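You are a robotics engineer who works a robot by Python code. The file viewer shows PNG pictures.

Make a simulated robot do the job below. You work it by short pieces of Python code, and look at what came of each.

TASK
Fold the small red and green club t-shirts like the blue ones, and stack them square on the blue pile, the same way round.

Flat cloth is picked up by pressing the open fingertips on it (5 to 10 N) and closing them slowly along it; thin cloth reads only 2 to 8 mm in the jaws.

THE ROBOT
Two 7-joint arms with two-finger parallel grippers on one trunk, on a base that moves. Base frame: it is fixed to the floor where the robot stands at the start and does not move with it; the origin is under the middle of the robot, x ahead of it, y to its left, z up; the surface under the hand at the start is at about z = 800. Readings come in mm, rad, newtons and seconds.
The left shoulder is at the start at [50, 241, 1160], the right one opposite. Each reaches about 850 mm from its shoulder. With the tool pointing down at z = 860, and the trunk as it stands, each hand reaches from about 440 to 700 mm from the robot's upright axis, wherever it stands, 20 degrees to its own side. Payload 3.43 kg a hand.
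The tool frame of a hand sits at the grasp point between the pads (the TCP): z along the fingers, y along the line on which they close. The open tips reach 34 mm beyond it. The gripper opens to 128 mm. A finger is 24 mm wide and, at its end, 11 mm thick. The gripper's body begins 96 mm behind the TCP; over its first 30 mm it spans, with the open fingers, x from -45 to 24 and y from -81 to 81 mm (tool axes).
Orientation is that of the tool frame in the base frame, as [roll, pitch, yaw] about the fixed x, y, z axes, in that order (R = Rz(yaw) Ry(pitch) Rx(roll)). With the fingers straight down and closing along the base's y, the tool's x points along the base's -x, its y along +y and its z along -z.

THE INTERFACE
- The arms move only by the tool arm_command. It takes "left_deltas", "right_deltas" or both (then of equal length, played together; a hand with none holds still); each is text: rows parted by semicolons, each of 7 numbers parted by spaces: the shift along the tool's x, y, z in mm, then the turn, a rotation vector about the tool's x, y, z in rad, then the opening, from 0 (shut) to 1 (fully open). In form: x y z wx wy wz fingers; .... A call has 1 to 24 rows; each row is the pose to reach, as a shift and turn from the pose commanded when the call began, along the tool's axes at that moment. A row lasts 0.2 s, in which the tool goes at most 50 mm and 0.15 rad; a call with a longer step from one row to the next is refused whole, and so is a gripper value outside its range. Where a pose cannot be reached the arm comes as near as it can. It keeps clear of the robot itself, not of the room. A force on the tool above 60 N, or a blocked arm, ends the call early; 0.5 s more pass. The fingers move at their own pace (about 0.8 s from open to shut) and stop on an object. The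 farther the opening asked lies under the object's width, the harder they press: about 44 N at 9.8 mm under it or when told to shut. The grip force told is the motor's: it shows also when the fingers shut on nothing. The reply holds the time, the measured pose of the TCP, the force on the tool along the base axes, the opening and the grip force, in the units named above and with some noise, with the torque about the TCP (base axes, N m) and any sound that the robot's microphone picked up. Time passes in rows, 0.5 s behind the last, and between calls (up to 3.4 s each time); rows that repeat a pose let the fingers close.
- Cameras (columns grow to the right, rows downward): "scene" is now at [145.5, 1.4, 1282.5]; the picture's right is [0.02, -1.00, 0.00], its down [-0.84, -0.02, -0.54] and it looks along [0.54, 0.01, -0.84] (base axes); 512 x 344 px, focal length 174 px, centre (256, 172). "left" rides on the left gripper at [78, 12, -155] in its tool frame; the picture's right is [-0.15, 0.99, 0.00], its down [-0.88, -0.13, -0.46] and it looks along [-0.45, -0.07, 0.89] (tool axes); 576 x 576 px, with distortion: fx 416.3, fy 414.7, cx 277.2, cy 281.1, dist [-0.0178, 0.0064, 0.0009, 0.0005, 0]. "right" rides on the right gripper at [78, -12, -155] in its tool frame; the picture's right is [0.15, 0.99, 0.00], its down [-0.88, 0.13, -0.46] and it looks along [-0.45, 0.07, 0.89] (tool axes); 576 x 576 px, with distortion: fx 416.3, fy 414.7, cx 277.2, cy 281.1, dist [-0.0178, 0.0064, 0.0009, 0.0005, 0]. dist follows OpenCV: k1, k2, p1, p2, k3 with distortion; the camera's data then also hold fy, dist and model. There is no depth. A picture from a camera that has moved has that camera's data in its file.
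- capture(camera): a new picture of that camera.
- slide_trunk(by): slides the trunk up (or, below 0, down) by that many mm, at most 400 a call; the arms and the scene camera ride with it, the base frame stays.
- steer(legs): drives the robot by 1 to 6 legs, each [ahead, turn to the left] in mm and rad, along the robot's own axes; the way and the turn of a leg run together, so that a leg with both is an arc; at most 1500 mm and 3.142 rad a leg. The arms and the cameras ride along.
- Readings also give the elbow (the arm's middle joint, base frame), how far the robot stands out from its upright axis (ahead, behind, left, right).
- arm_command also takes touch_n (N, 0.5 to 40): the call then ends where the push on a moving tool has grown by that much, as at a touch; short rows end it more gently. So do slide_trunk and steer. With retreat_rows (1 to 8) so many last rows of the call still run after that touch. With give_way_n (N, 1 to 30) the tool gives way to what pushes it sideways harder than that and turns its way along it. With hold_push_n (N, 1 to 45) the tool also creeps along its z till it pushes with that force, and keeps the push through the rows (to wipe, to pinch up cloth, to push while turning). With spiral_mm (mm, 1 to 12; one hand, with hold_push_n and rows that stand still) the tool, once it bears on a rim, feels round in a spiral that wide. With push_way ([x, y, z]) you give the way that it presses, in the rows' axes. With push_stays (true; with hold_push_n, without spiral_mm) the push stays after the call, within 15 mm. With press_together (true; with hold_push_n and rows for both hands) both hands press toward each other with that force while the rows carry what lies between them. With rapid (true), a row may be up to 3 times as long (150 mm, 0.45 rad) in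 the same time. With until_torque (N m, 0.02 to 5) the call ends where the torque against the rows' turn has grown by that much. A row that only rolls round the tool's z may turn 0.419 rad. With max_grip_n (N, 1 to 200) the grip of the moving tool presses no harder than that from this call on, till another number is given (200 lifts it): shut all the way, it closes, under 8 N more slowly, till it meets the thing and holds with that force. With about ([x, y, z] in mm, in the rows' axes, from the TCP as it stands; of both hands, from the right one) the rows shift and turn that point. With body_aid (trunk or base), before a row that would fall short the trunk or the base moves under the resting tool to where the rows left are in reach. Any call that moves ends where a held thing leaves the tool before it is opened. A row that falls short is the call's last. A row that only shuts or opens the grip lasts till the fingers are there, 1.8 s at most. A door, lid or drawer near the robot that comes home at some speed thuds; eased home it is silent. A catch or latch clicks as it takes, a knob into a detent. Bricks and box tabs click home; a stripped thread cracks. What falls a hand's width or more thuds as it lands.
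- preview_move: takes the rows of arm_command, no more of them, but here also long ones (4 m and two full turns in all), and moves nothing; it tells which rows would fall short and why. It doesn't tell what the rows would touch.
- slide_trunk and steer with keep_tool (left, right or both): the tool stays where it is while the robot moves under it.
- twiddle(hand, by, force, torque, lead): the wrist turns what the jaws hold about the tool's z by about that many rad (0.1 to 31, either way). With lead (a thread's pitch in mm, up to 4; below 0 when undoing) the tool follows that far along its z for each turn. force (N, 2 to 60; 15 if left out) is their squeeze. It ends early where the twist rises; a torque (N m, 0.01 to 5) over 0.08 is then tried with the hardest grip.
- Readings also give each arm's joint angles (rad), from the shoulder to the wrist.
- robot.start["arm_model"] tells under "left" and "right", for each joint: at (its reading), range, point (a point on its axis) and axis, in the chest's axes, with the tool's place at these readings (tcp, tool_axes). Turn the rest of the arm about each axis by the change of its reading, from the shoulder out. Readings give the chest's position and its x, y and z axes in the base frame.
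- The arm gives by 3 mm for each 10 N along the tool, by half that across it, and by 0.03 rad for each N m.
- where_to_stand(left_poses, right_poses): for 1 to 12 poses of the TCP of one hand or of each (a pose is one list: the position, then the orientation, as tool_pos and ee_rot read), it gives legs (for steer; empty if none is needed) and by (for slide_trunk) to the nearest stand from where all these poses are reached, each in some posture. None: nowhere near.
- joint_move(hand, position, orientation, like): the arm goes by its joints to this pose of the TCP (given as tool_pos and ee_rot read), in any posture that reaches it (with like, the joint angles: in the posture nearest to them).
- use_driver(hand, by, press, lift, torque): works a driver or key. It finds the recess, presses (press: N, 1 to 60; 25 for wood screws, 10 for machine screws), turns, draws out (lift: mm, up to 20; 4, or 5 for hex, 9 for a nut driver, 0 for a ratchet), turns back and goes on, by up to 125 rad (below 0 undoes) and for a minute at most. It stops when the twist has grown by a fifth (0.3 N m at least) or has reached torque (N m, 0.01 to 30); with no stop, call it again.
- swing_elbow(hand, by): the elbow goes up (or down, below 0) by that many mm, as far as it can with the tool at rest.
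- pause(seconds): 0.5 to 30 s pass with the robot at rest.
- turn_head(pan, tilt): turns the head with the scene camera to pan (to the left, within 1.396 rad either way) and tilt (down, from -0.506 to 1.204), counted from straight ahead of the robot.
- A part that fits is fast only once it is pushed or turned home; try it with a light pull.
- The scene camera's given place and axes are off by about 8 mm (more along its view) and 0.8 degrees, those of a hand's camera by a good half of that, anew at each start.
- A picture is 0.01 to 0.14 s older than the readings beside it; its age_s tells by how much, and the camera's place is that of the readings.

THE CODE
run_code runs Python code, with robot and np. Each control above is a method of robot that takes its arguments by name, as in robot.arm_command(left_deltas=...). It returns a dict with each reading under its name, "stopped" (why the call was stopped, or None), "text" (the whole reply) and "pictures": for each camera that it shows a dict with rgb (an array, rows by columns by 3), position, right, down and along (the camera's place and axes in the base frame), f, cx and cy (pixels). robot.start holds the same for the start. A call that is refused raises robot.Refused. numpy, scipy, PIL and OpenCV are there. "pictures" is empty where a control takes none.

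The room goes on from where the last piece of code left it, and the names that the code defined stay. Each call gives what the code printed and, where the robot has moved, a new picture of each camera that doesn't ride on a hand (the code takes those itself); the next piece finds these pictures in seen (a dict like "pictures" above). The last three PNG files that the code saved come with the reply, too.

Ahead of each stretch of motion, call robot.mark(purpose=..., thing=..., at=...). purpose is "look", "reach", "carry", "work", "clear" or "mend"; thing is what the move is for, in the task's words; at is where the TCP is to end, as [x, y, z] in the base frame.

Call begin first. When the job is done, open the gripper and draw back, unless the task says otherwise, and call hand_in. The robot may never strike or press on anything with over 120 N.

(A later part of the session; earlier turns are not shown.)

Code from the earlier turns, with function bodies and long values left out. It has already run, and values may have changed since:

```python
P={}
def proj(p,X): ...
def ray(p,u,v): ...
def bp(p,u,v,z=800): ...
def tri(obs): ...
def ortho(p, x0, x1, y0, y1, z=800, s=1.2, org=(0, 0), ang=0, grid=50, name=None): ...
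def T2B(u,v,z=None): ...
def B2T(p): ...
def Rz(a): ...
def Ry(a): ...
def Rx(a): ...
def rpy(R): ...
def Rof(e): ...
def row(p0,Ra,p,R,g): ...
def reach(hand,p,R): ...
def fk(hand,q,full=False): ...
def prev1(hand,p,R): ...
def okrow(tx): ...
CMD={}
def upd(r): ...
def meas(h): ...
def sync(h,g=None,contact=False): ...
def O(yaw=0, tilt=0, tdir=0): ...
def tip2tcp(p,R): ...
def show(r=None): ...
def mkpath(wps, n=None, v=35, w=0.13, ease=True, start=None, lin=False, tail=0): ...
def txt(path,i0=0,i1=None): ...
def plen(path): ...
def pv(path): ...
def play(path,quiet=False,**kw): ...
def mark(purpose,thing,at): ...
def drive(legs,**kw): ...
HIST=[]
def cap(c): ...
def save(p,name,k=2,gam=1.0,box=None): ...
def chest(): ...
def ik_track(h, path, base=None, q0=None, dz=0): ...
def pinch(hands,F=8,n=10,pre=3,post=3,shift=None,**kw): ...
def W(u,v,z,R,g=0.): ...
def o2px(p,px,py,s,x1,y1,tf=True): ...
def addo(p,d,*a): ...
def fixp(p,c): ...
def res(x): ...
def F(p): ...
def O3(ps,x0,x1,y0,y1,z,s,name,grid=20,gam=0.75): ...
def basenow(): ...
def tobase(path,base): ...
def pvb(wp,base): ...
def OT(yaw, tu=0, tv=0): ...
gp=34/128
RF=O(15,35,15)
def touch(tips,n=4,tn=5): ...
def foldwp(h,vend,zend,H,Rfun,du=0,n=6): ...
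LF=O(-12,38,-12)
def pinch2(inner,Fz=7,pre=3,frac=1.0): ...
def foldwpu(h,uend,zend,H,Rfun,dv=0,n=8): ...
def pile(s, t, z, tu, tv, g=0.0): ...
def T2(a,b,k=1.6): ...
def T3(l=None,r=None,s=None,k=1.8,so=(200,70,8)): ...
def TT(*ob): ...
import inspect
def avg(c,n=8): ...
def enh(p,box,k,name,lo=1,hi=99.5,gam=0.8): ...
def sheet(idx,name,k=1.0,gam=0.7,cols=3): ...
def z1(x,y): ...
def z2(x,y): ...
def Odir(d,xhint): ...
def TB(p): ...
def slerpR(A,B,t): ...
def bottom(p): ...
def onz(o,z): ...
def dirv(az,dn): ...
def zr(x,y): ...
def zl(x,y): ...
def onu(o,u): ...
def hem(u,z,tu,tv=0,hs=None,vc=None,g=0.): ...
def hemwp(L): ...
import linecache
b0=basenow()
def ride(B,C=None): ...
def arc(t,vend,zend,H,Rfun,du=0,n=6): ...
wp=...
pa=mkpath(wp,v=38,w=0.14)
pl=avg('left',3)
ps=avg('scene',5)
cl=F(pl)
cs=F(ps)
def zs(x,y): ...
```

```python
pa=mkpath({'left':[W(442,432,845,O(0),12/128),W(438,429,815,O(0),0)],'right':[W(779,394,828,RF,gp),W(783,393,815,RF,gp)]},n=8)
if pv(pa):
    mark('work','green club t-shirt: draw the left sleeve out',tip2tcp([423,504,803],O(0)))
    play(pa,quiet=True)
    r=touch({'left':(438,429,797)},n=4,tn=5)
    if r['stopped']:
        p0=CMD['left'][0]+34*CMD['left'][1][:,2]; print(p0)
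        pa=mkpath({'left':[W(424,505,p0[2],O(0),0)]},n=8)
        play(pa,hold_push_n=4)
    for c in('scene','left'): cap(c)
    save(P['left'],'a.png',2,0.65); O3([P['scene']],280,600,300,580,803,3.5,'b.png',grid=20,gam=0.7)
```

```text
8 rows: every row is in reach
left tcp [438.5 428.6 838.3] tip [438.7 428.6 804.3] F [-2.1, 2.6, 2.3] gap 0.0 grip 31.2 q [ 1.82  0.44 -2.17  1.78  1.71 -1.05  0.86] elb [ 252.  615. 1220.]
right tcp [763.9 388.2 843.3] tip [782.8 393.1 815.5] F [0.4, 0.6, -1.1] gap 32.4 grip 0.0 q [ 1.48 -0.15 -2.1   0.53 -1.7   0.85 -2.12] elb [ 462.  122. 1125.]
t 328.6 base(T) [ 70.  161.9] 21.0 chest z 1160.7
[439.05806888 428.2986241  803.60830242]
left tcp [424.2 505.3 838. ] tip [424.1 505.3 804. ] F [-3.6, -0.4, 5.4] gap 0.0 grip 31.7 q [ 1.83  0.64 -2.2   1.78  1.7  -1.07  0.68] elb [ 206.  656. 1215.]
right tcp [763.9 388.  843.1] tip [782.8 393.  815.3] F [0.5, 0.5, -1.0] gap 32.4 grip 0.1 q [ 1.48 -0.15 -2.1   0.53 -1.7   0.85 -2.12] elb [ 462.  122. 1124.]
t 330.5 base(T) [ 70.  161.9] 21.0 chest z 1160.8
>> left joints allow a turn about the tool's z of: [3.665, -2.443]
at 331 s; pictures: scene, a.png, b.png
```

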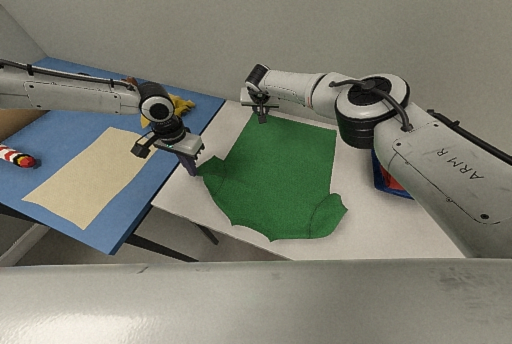

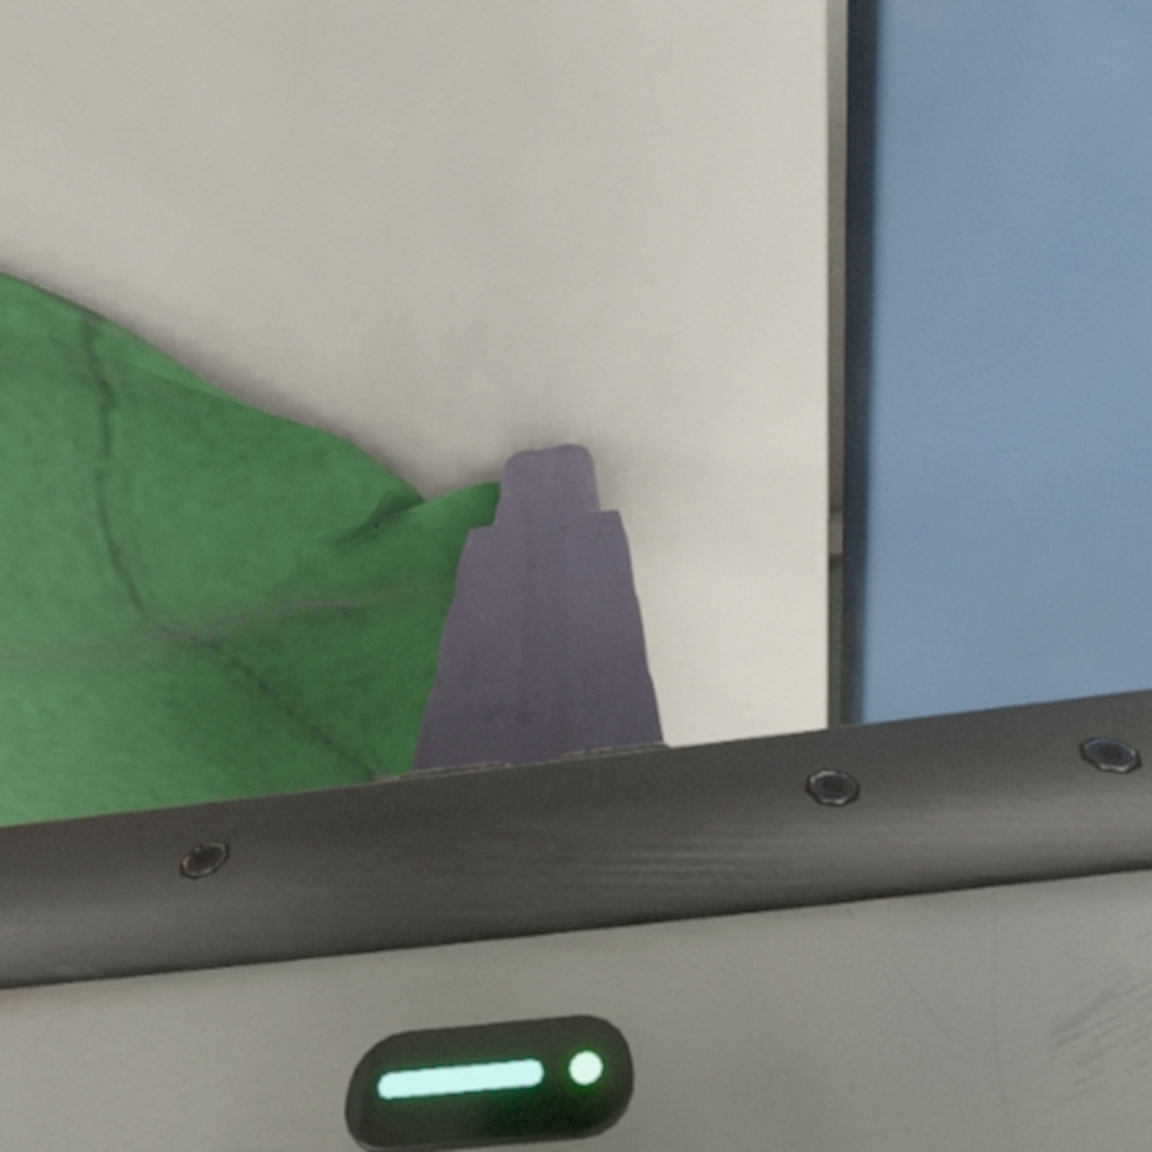

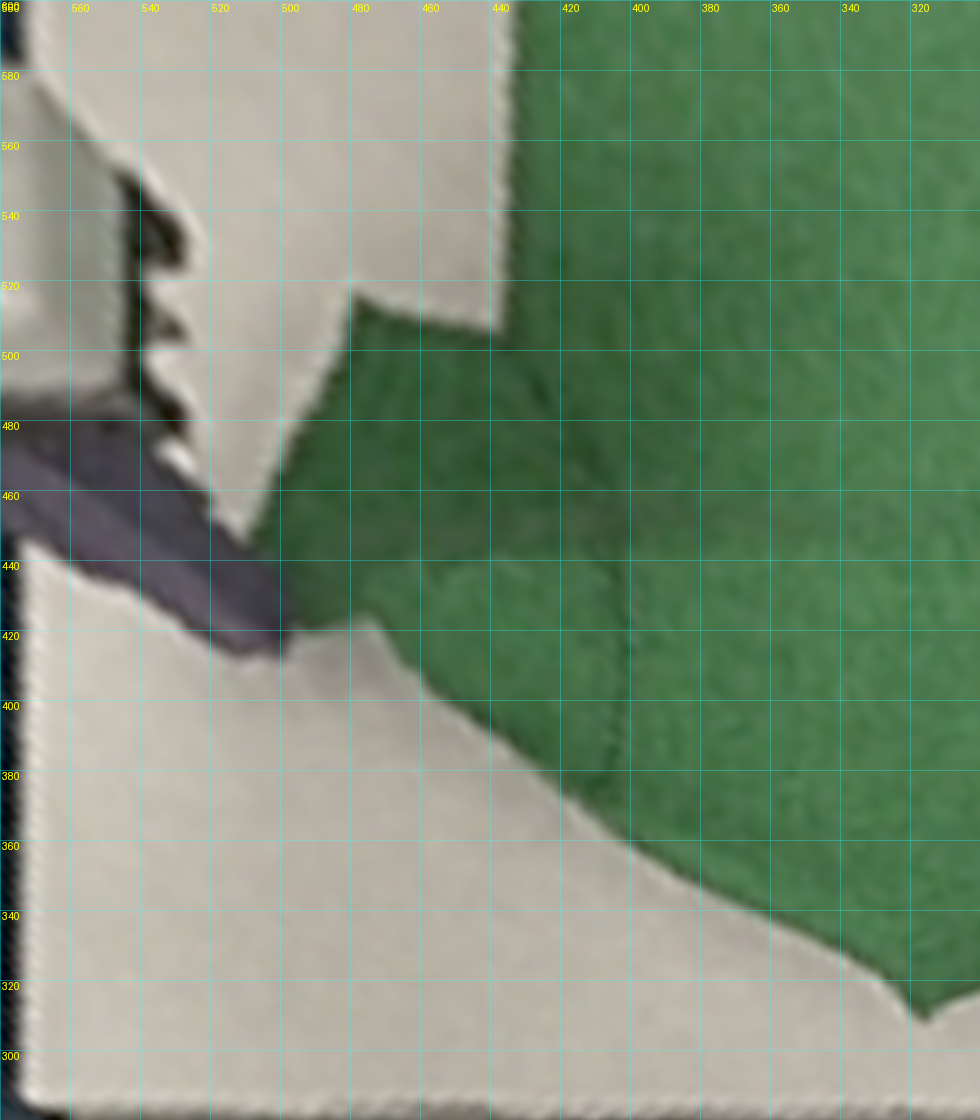

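```python
mark('reach','green club t-shirt, left cuff',tip2tcp([440,487,804],O(0)))
pa=mkpath({'left':[W(424,506,822,O(0),10/128),W(440,490,838,O(0),gp)]},n=5)
play(pa)
pl=cap('left'); ps=avg('scene',4); pr=cap('right')
O3([pl],340,540,380,560,804,5,'a.png',grid=20,gam=0.7); O3([ps],280,840,-20,560,803,1.9,'b.png',grid=50,gam=0.75); O3([pr],720,840,360,480,802,6,'c.png',grid=20,gam=0.6)
```

```text
left tcp [438.4 490.1 872.2] tip [438.4 490.2 838.2] F [-2.5, 0.4, 0.8] gap 34.4 grip 0.0 q [ 1.87  0.6  -2.14  1.76  1.75 -1.15  0.68] elb [ 213.  647. 1228.]
right tcp [763.9 388.3 842.9] tip [782.8 393.2 815.1] F [0.5, 0.6, -1.0] gap 32.4 grip 0.1 q [ 1.48 -0.15 -2.1   0.53 -1.7   0.85 -2.12] elb [ 462.  123. 1124.]
t 332.1 base(T) [ 70.  161.9] 21.0 chest z 1160.8
>> left joints allow a turn about the tool's z of: [3.665, -2.443]
at 332 s; pictures: scene, a.png, b.png, c.png
```

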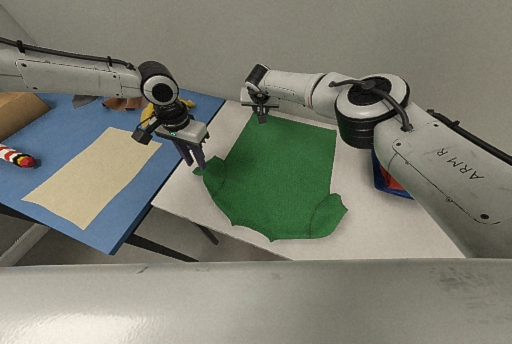

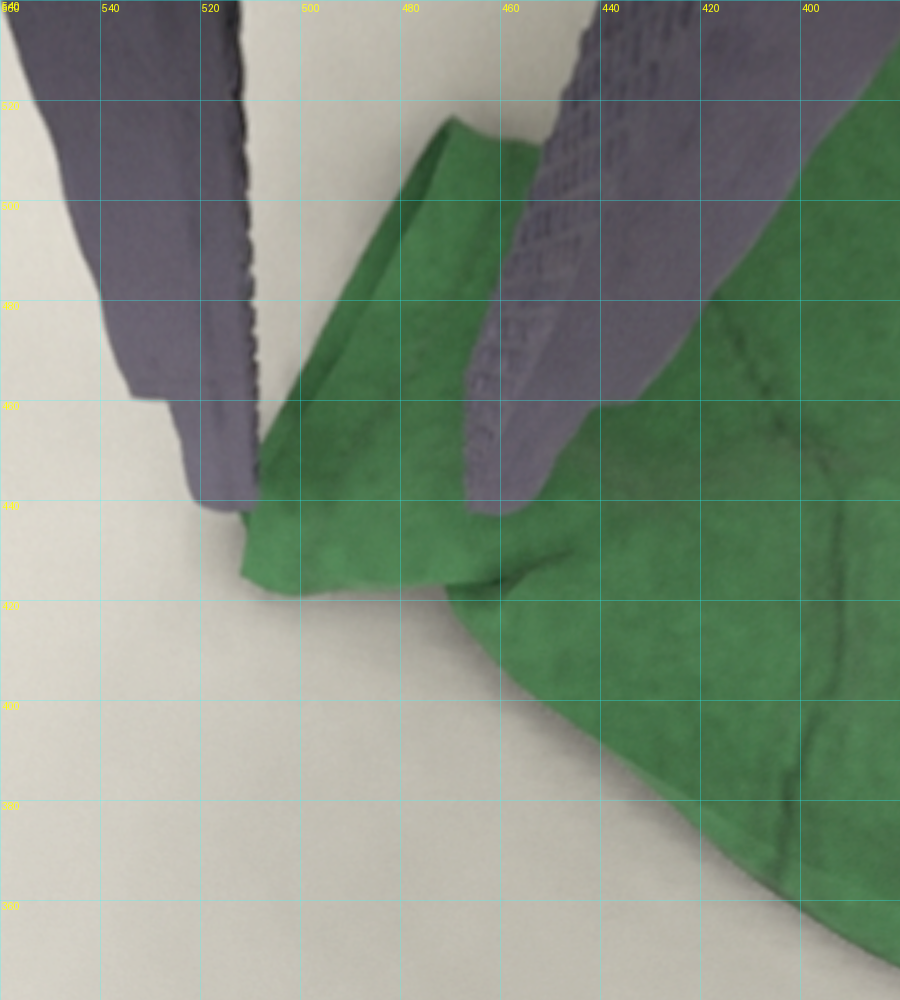

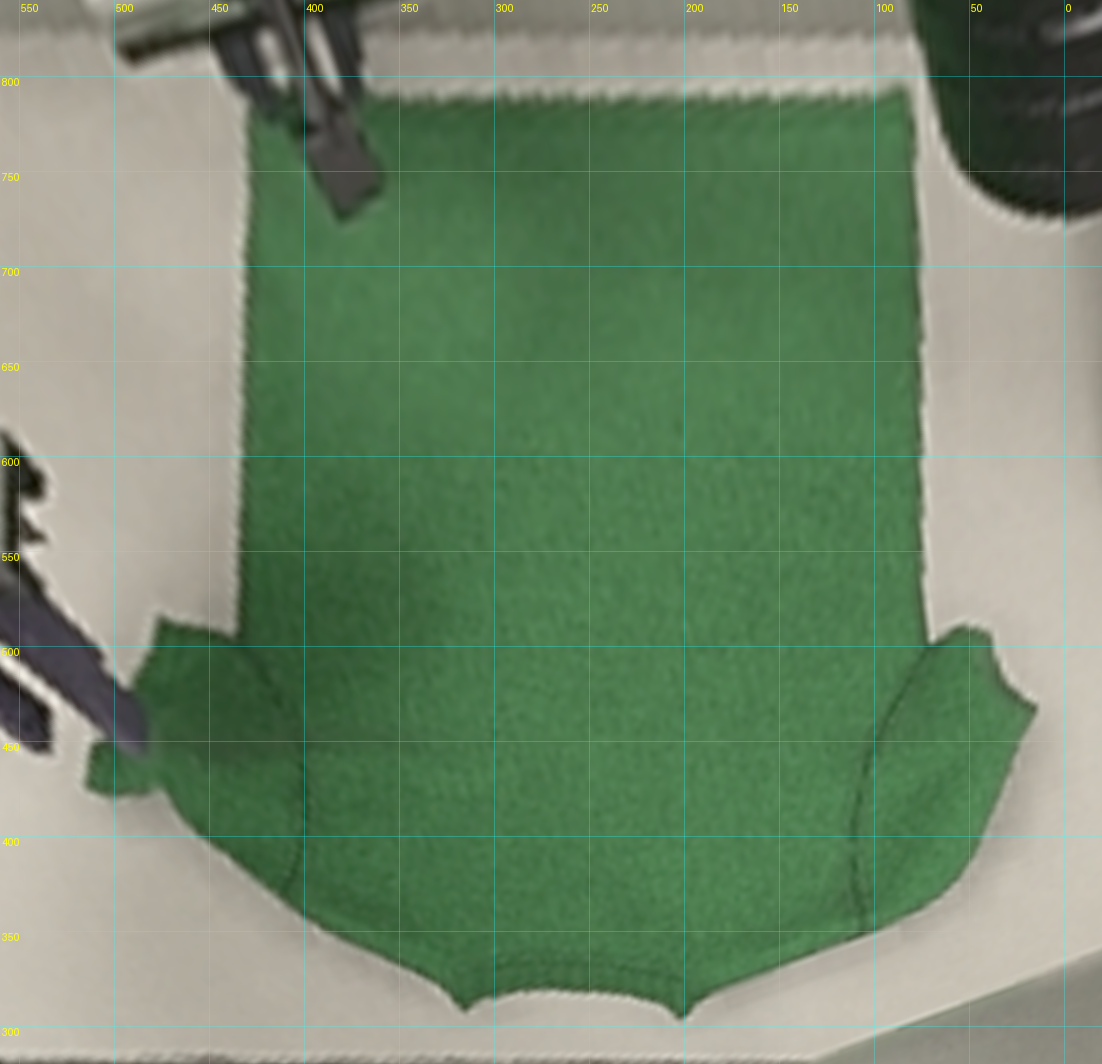

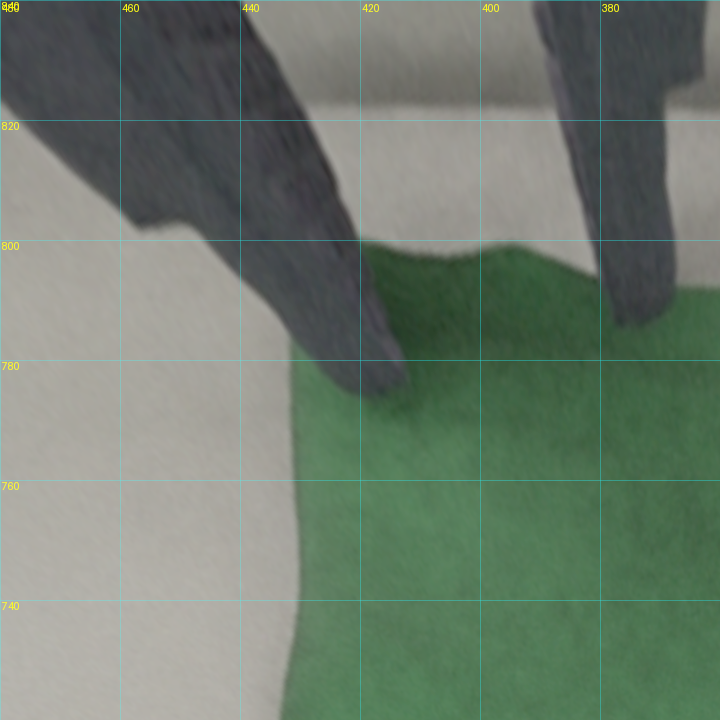

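```python
g28=28/128
mark('reach','green club t-shirt, left cuff and hem corner',tip2tcp([440,491,804],O(0)))
pa=mkpath({'left':[W(440,491,820,O(0),g28),W(440,491,807.5,O(0),g28)],'right':[W(779,408,820,RF,g28),W(777,410,811.5,RF,g28)]},n=5,ease=False)
if pv(pa):
    play(pa,quiet=True)
    r=pinch2({'left':(0,-1),'right':(0,-1)},pre=5)
    for c in('scene','left','right'): cap(c)
    save(P['left'],'a.png',1.6,0.7); save(P['right'],'b.png',1.6,0.65);O3([P['scene']],280,840,-20,560,803,1.9,'c.png',grid=50,gam=0.75)
```

```text
5 rows: every row is in reach
left tcp [436.5 479.8 838.1] tip [436.6 479.8 804.1] F [-2.3, 2.9, 9.2] gap 4.8 grip 5.7 q [ 1.81  0.56 -2.17  1.75  1.7  -1.08  0.73] elb [ 226.  641. 1213.]
right tcp [764.1 396.6 836.1] tip [783.  401.9 808.3] F [0.5, 4.1, 7.2] gap 2.0 grip 43.7 q [ 1.43 -0.21 -2.07  0.39 -1.68  0.83 -2.2 ] elb [ 450.  137. 1110.]
t 337.4 base(T) [ 70.  161.9] 21.0 chest z 1160.9
>> left joints allow a turn about the tool's z of: [3.665, -2.269]
>> right joints allow a turn about the tool's z of: [5.236, -0.698]
at 337 s; pictures: scene, a.png, b.png, c.png
```

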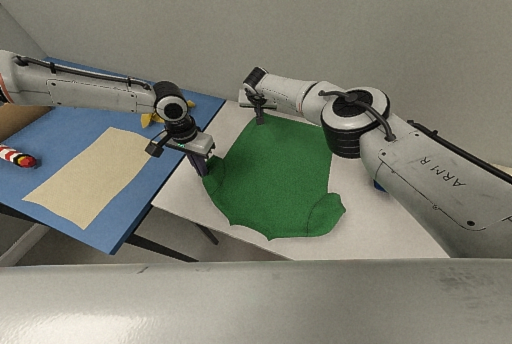

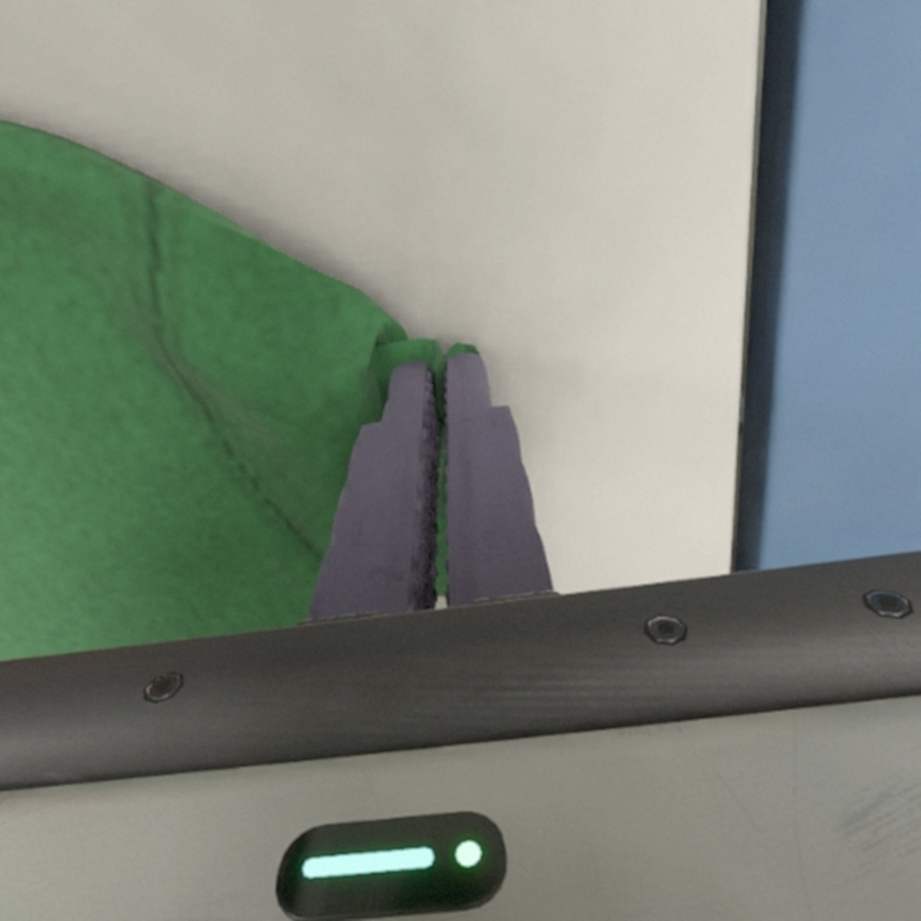

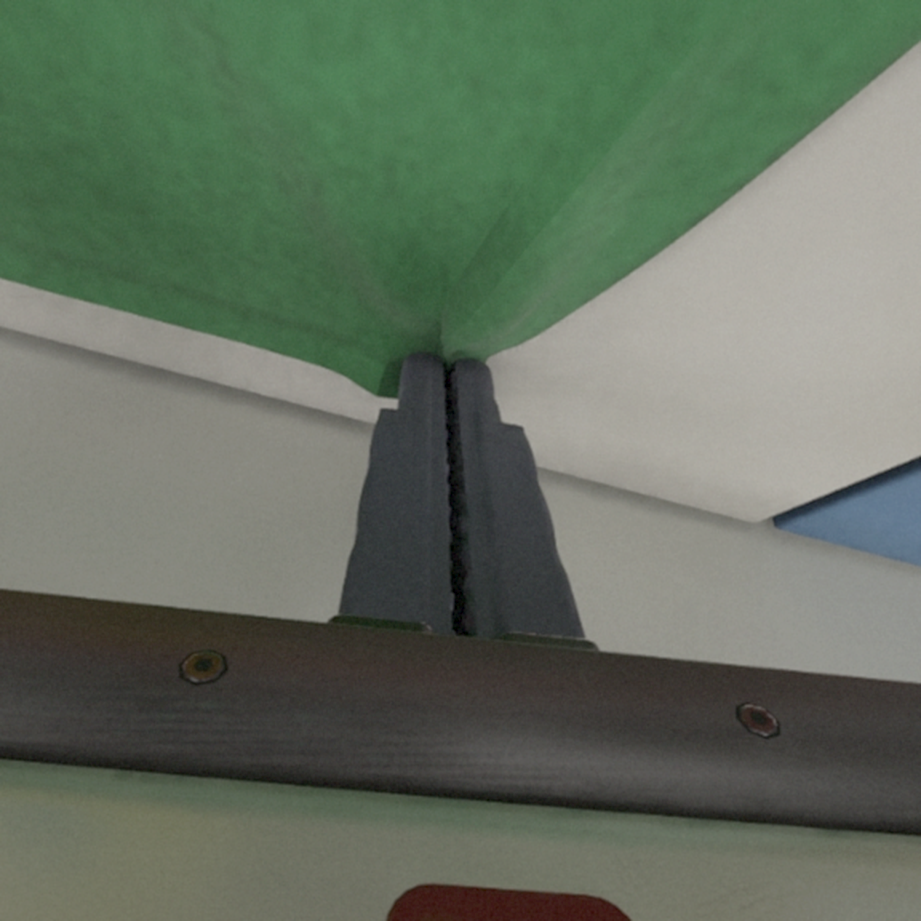

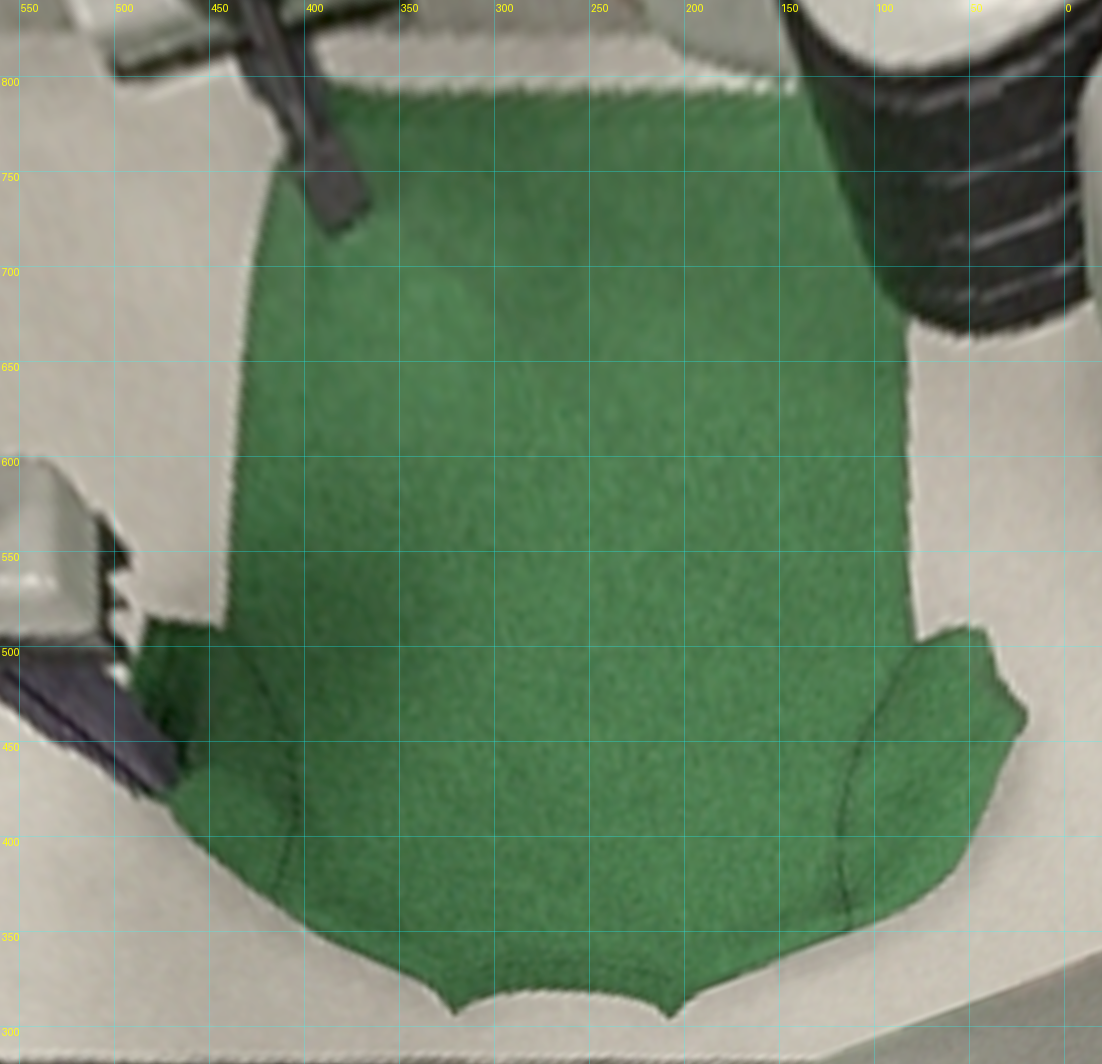

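```python
r=robot.capture(camera='left'); print([ (k,r[k]) for k in r if 'gap' in k or 'grasp' in k or k=='time'])
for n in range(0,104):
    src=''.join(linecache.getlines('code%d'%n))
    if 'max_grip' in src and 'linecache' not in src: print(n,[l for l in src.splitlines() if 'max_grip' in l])
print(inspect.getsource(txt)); print(CMD['left'][2])
```

```text
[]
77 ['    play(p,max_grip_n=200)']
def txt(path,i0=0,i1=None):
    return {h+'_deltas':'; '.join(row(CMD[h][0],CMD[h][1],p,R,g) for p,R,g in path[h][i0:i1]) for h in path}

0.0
at 337 s; pictures: none, as the robot has not moved
```

```python
for tv in(18,10,0):
    wp={'left':foldwp('left',257,818,104,lambda f:OT(0,0,tv*f)),'right':foldwp('right',335,820,31,lambda f:Rx(38*f)@RF,du=-2)}
    pa=mkpath(wp,n=18)
    if pv(pa): break
else: pa=None
print(tv)
if pa:
    mark('work','green club t-shirt: fold the left side',wp['left'][-1][0])
    play(pa)
    for c in('scene','left','right'): cap(c)
    save(P['left'],'a.png',1.6,0.7); save(P['right'],'b.png',1.6,0.65); O3([P['scene']],280,840,-20,560,805,1.9,'c.png',grid=50,gam=0.75)
```

```text
18 rows: every row is in reach
18
left tcp [434.6 246.5 848.5] tip [434.4 257.1 816.2] F [-3.8, 0.2, 0.8] gap 2.4 grip 44.1 q [ 1.78 -0.25 -2.05  1.5   1.75 -1.38  1.29] elb [ 337.  422. 1211.]
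right tcp [761.4 311.7 836.1] tip [780.2 332.7 817. ] F [-0.7, 0.5, 1.1] gap 1.8 grip 44.3 q [ 1.37  0.52 -1.88  1.28 -2.62  0.33 -1.19] elb [ 507.  -75. 1097.]
t 342.2 base(T) [ 70.  161.9] 21.0 chest z 1159.5
>> left joints allow a turn about the tool's z of: [4.189, -1.571]
>> right joints allow a turn about the tool's z of: [5.411, -2.269]
at 342 s; pictures: scene, a.png, b.png, c.png
```

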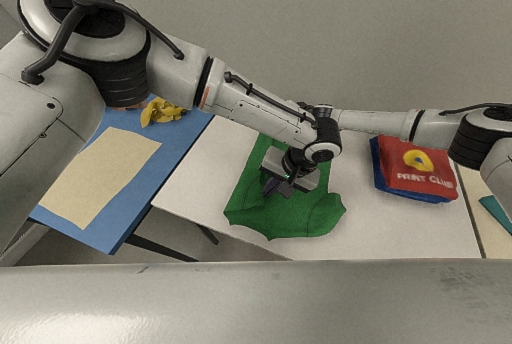

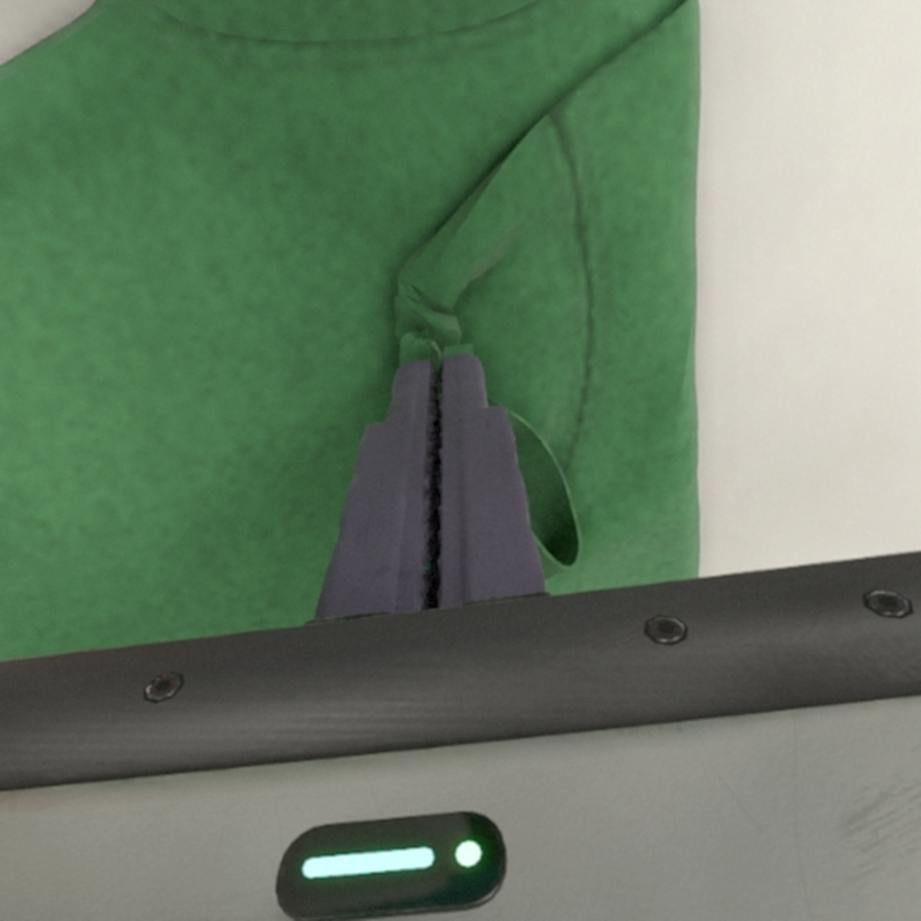

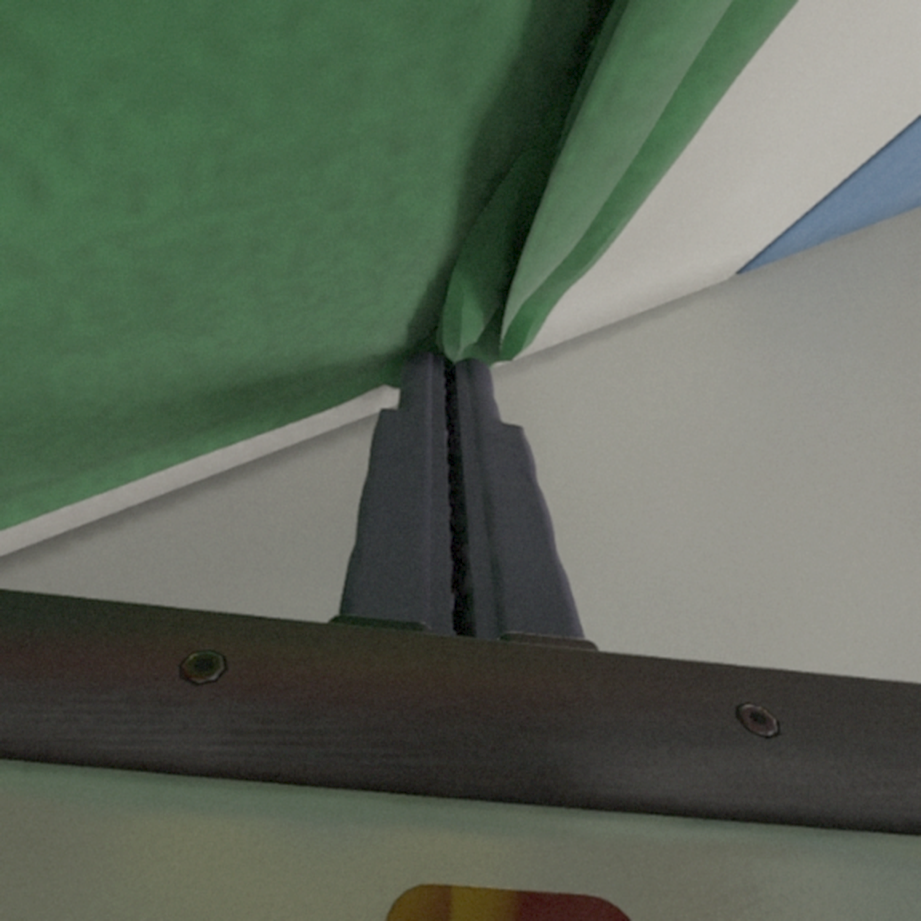

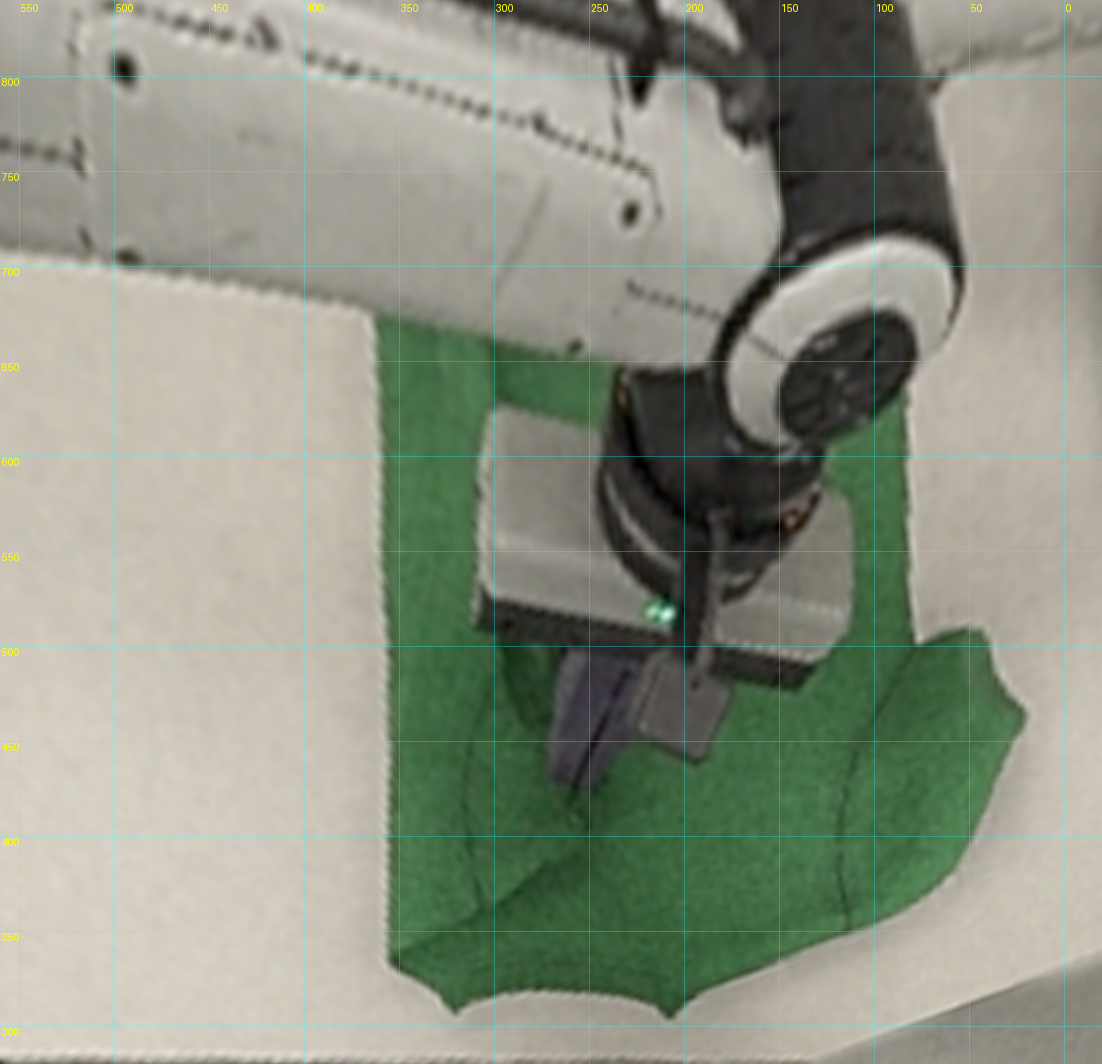

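```python
RL=CMD['left'][1]; RR=CMD['right'][1]; go=26/128
a={'left':[W(435,258,819,RL,14/128),W(435,257,821,RL,go),W(435,255,821,RL,go),W(435,246,820,OT(0,0,13),go),W(435,234,819,OT(0,0,8),go),W(435,221,820,OT(0,0,3),go),W(435,208,826,O(0),go),W(437,200,845,O(0),go)],
   'right':[W(781,336,821,RR,14/128),W(781,335,825,RR,go),W(781,333,825,RR,go),W(780,325,824,Rx(31)@RF,go),W(779,315,822,Rx(24)@RF,go),W(778,304,821,Rx(17)@RF,go),W(777,292,823,Rx(10)@RF,go),W(774,278,838,Rx(5)@RF,go)]}
a={h:[tuple(x) for x in a[h]] for h in a}
b=mkpath({'left':[W(445,250,905,O(2,3,20),0.3),W(500,420,930,O(6,15,10),0.3),W(600,500,915,O(8,28,8),0.3)],
          'right':[W(720,190,890,O(15,28,15),0.3),W(590,130,930,O(18,12,15),0.3),W(470,170,915,O(20),0.3)]},start={h:a[h][-1] for h in a},v=36)
pa={h:a[h]+b[h] for h in a}
if pv(pa):
    mark('clear','green club t-shirt',pa['left'][-1][0])
    play(pa,quiet=True)
    mark('reach','green club t-shirt, right sleeve and hem corner',tip2tcp([777,105,808],LF))
    drive([[6,np.radians(-20)]])
    for c in('scene','left','right'): cap(c)
    save(P['scene'],'a.png',6,0.75,box=(130,80,330,260))
    O3([P['left']],600,840,160,420,806,4,'b.png',grid=20,gam=0.7);O3([P['right']],300,540,-20,240,803,4,'c.png',grid=20,gam=0.6)
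```

```text
22 rows: every row is in reach
left tcp [671.5 305.9 941.3] tip [687.  302.6 911.2] F [-1.1, 5.5, 1.9] gap 37.4 grip 0.1 q [ 1.84  0.55 -1.99  1.62  1.4  -0.97  0.94] elb [ 385.  557. 1228.]
right tcp [453.2  36.  947.8] tip [453.1  35.9 913.8] F [-0.9, 0.4, -0.1] gap 37.8 grip 0.1 q [ 2.07  0.61 -2.05  2.08 -1.29  1.23 -1.8 ] elb [ 370. -236. 1279.]
t 349.0 base(T) [ 74.8 165.4] 1.1 chest z 1161.9
at 349 s; pictures: scene, a.png, b.png, c.png
```

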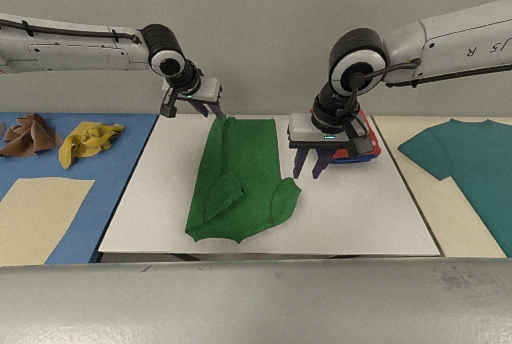

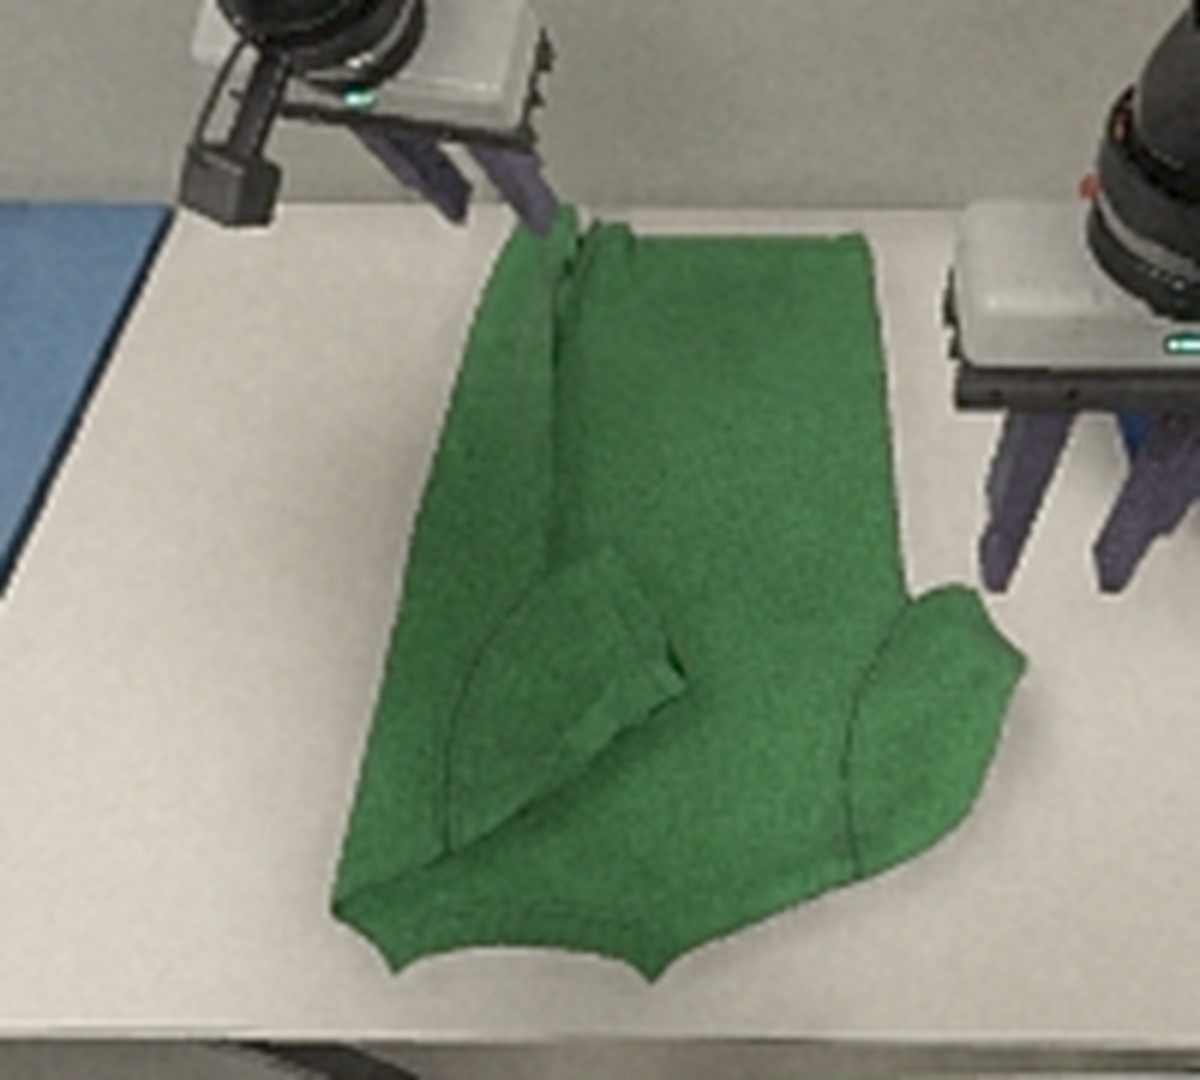

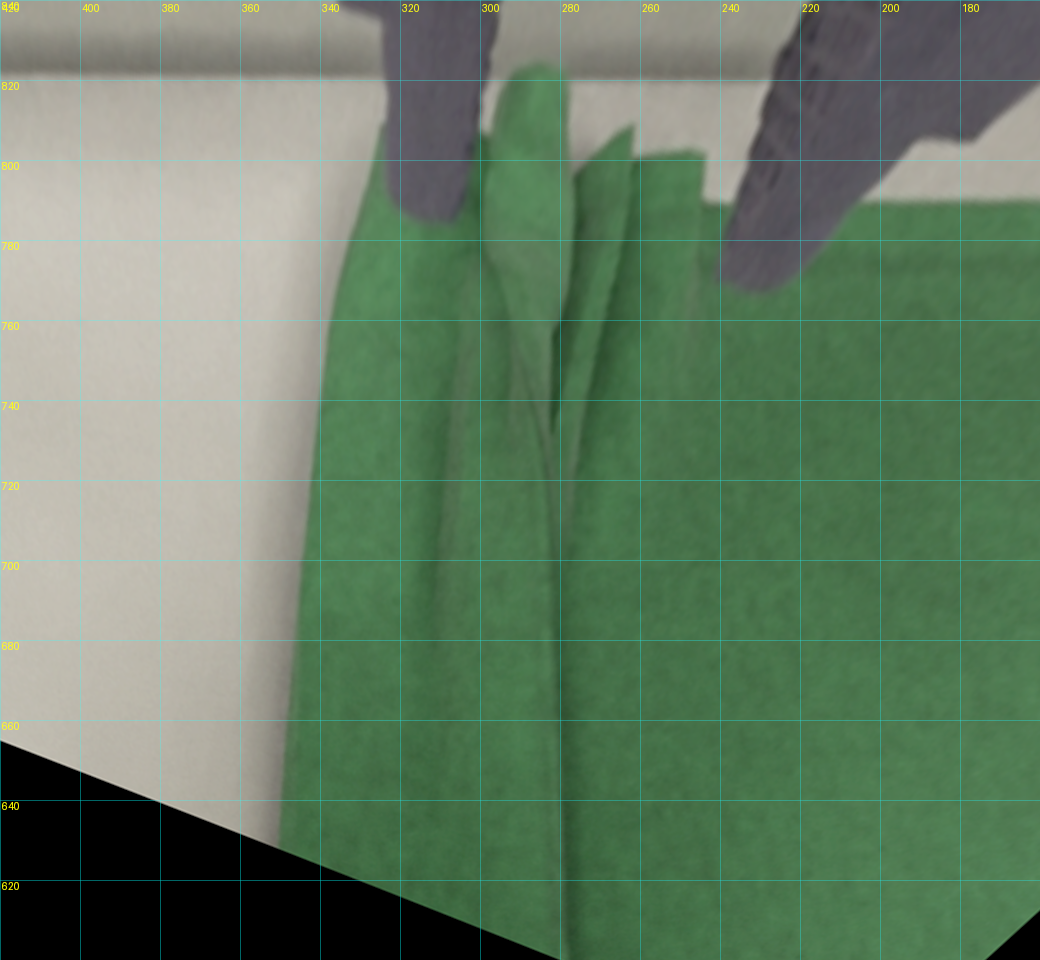

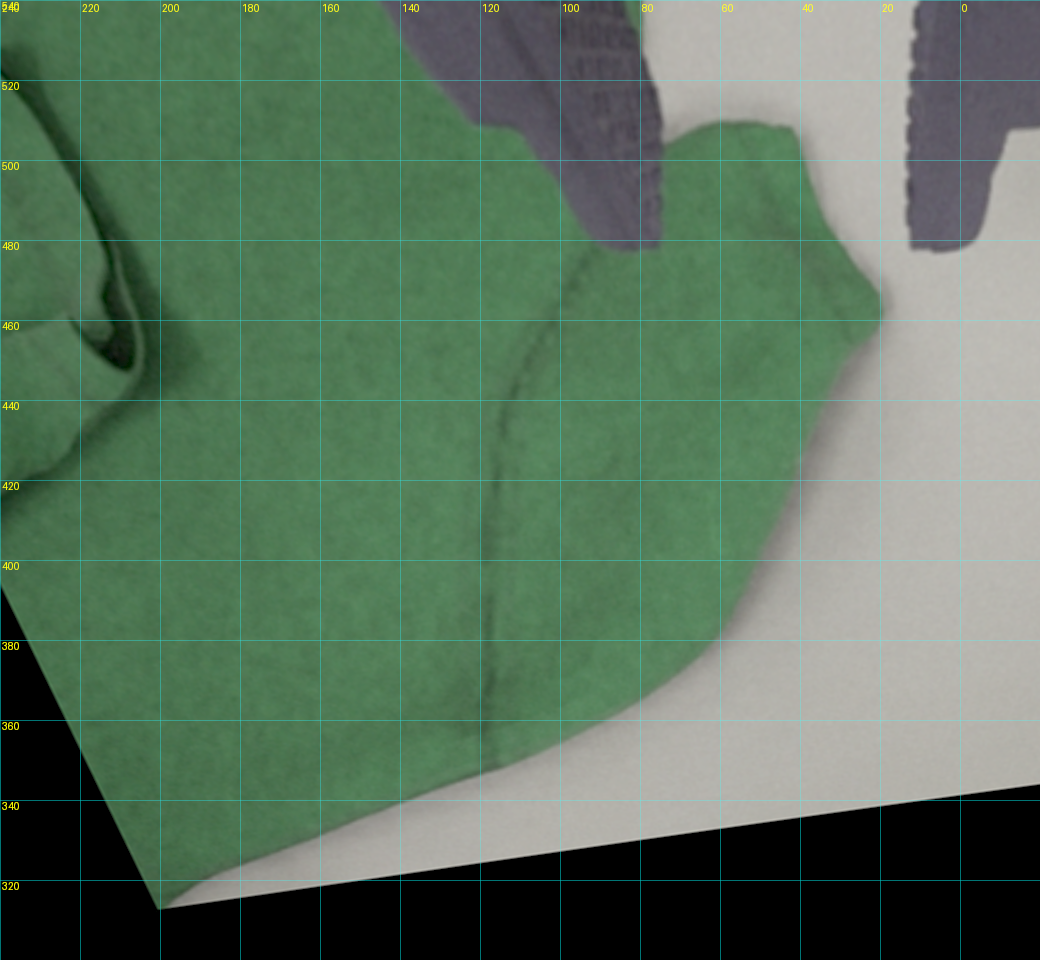

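```python
pl=avg('left',3); ps=avg('scene',6); cl=F(pl); cs=F(ps)
save(pl,'a.png',2,0.65); enh(ps,(200,105,290,160),13,'b.png',gam=1.2); O3([ps],280,840,-20,420,805,2,'c.png',grid=50,gam=0.75)
```

```text
at 349 s; pictures: a.png, b.png, c.png
```

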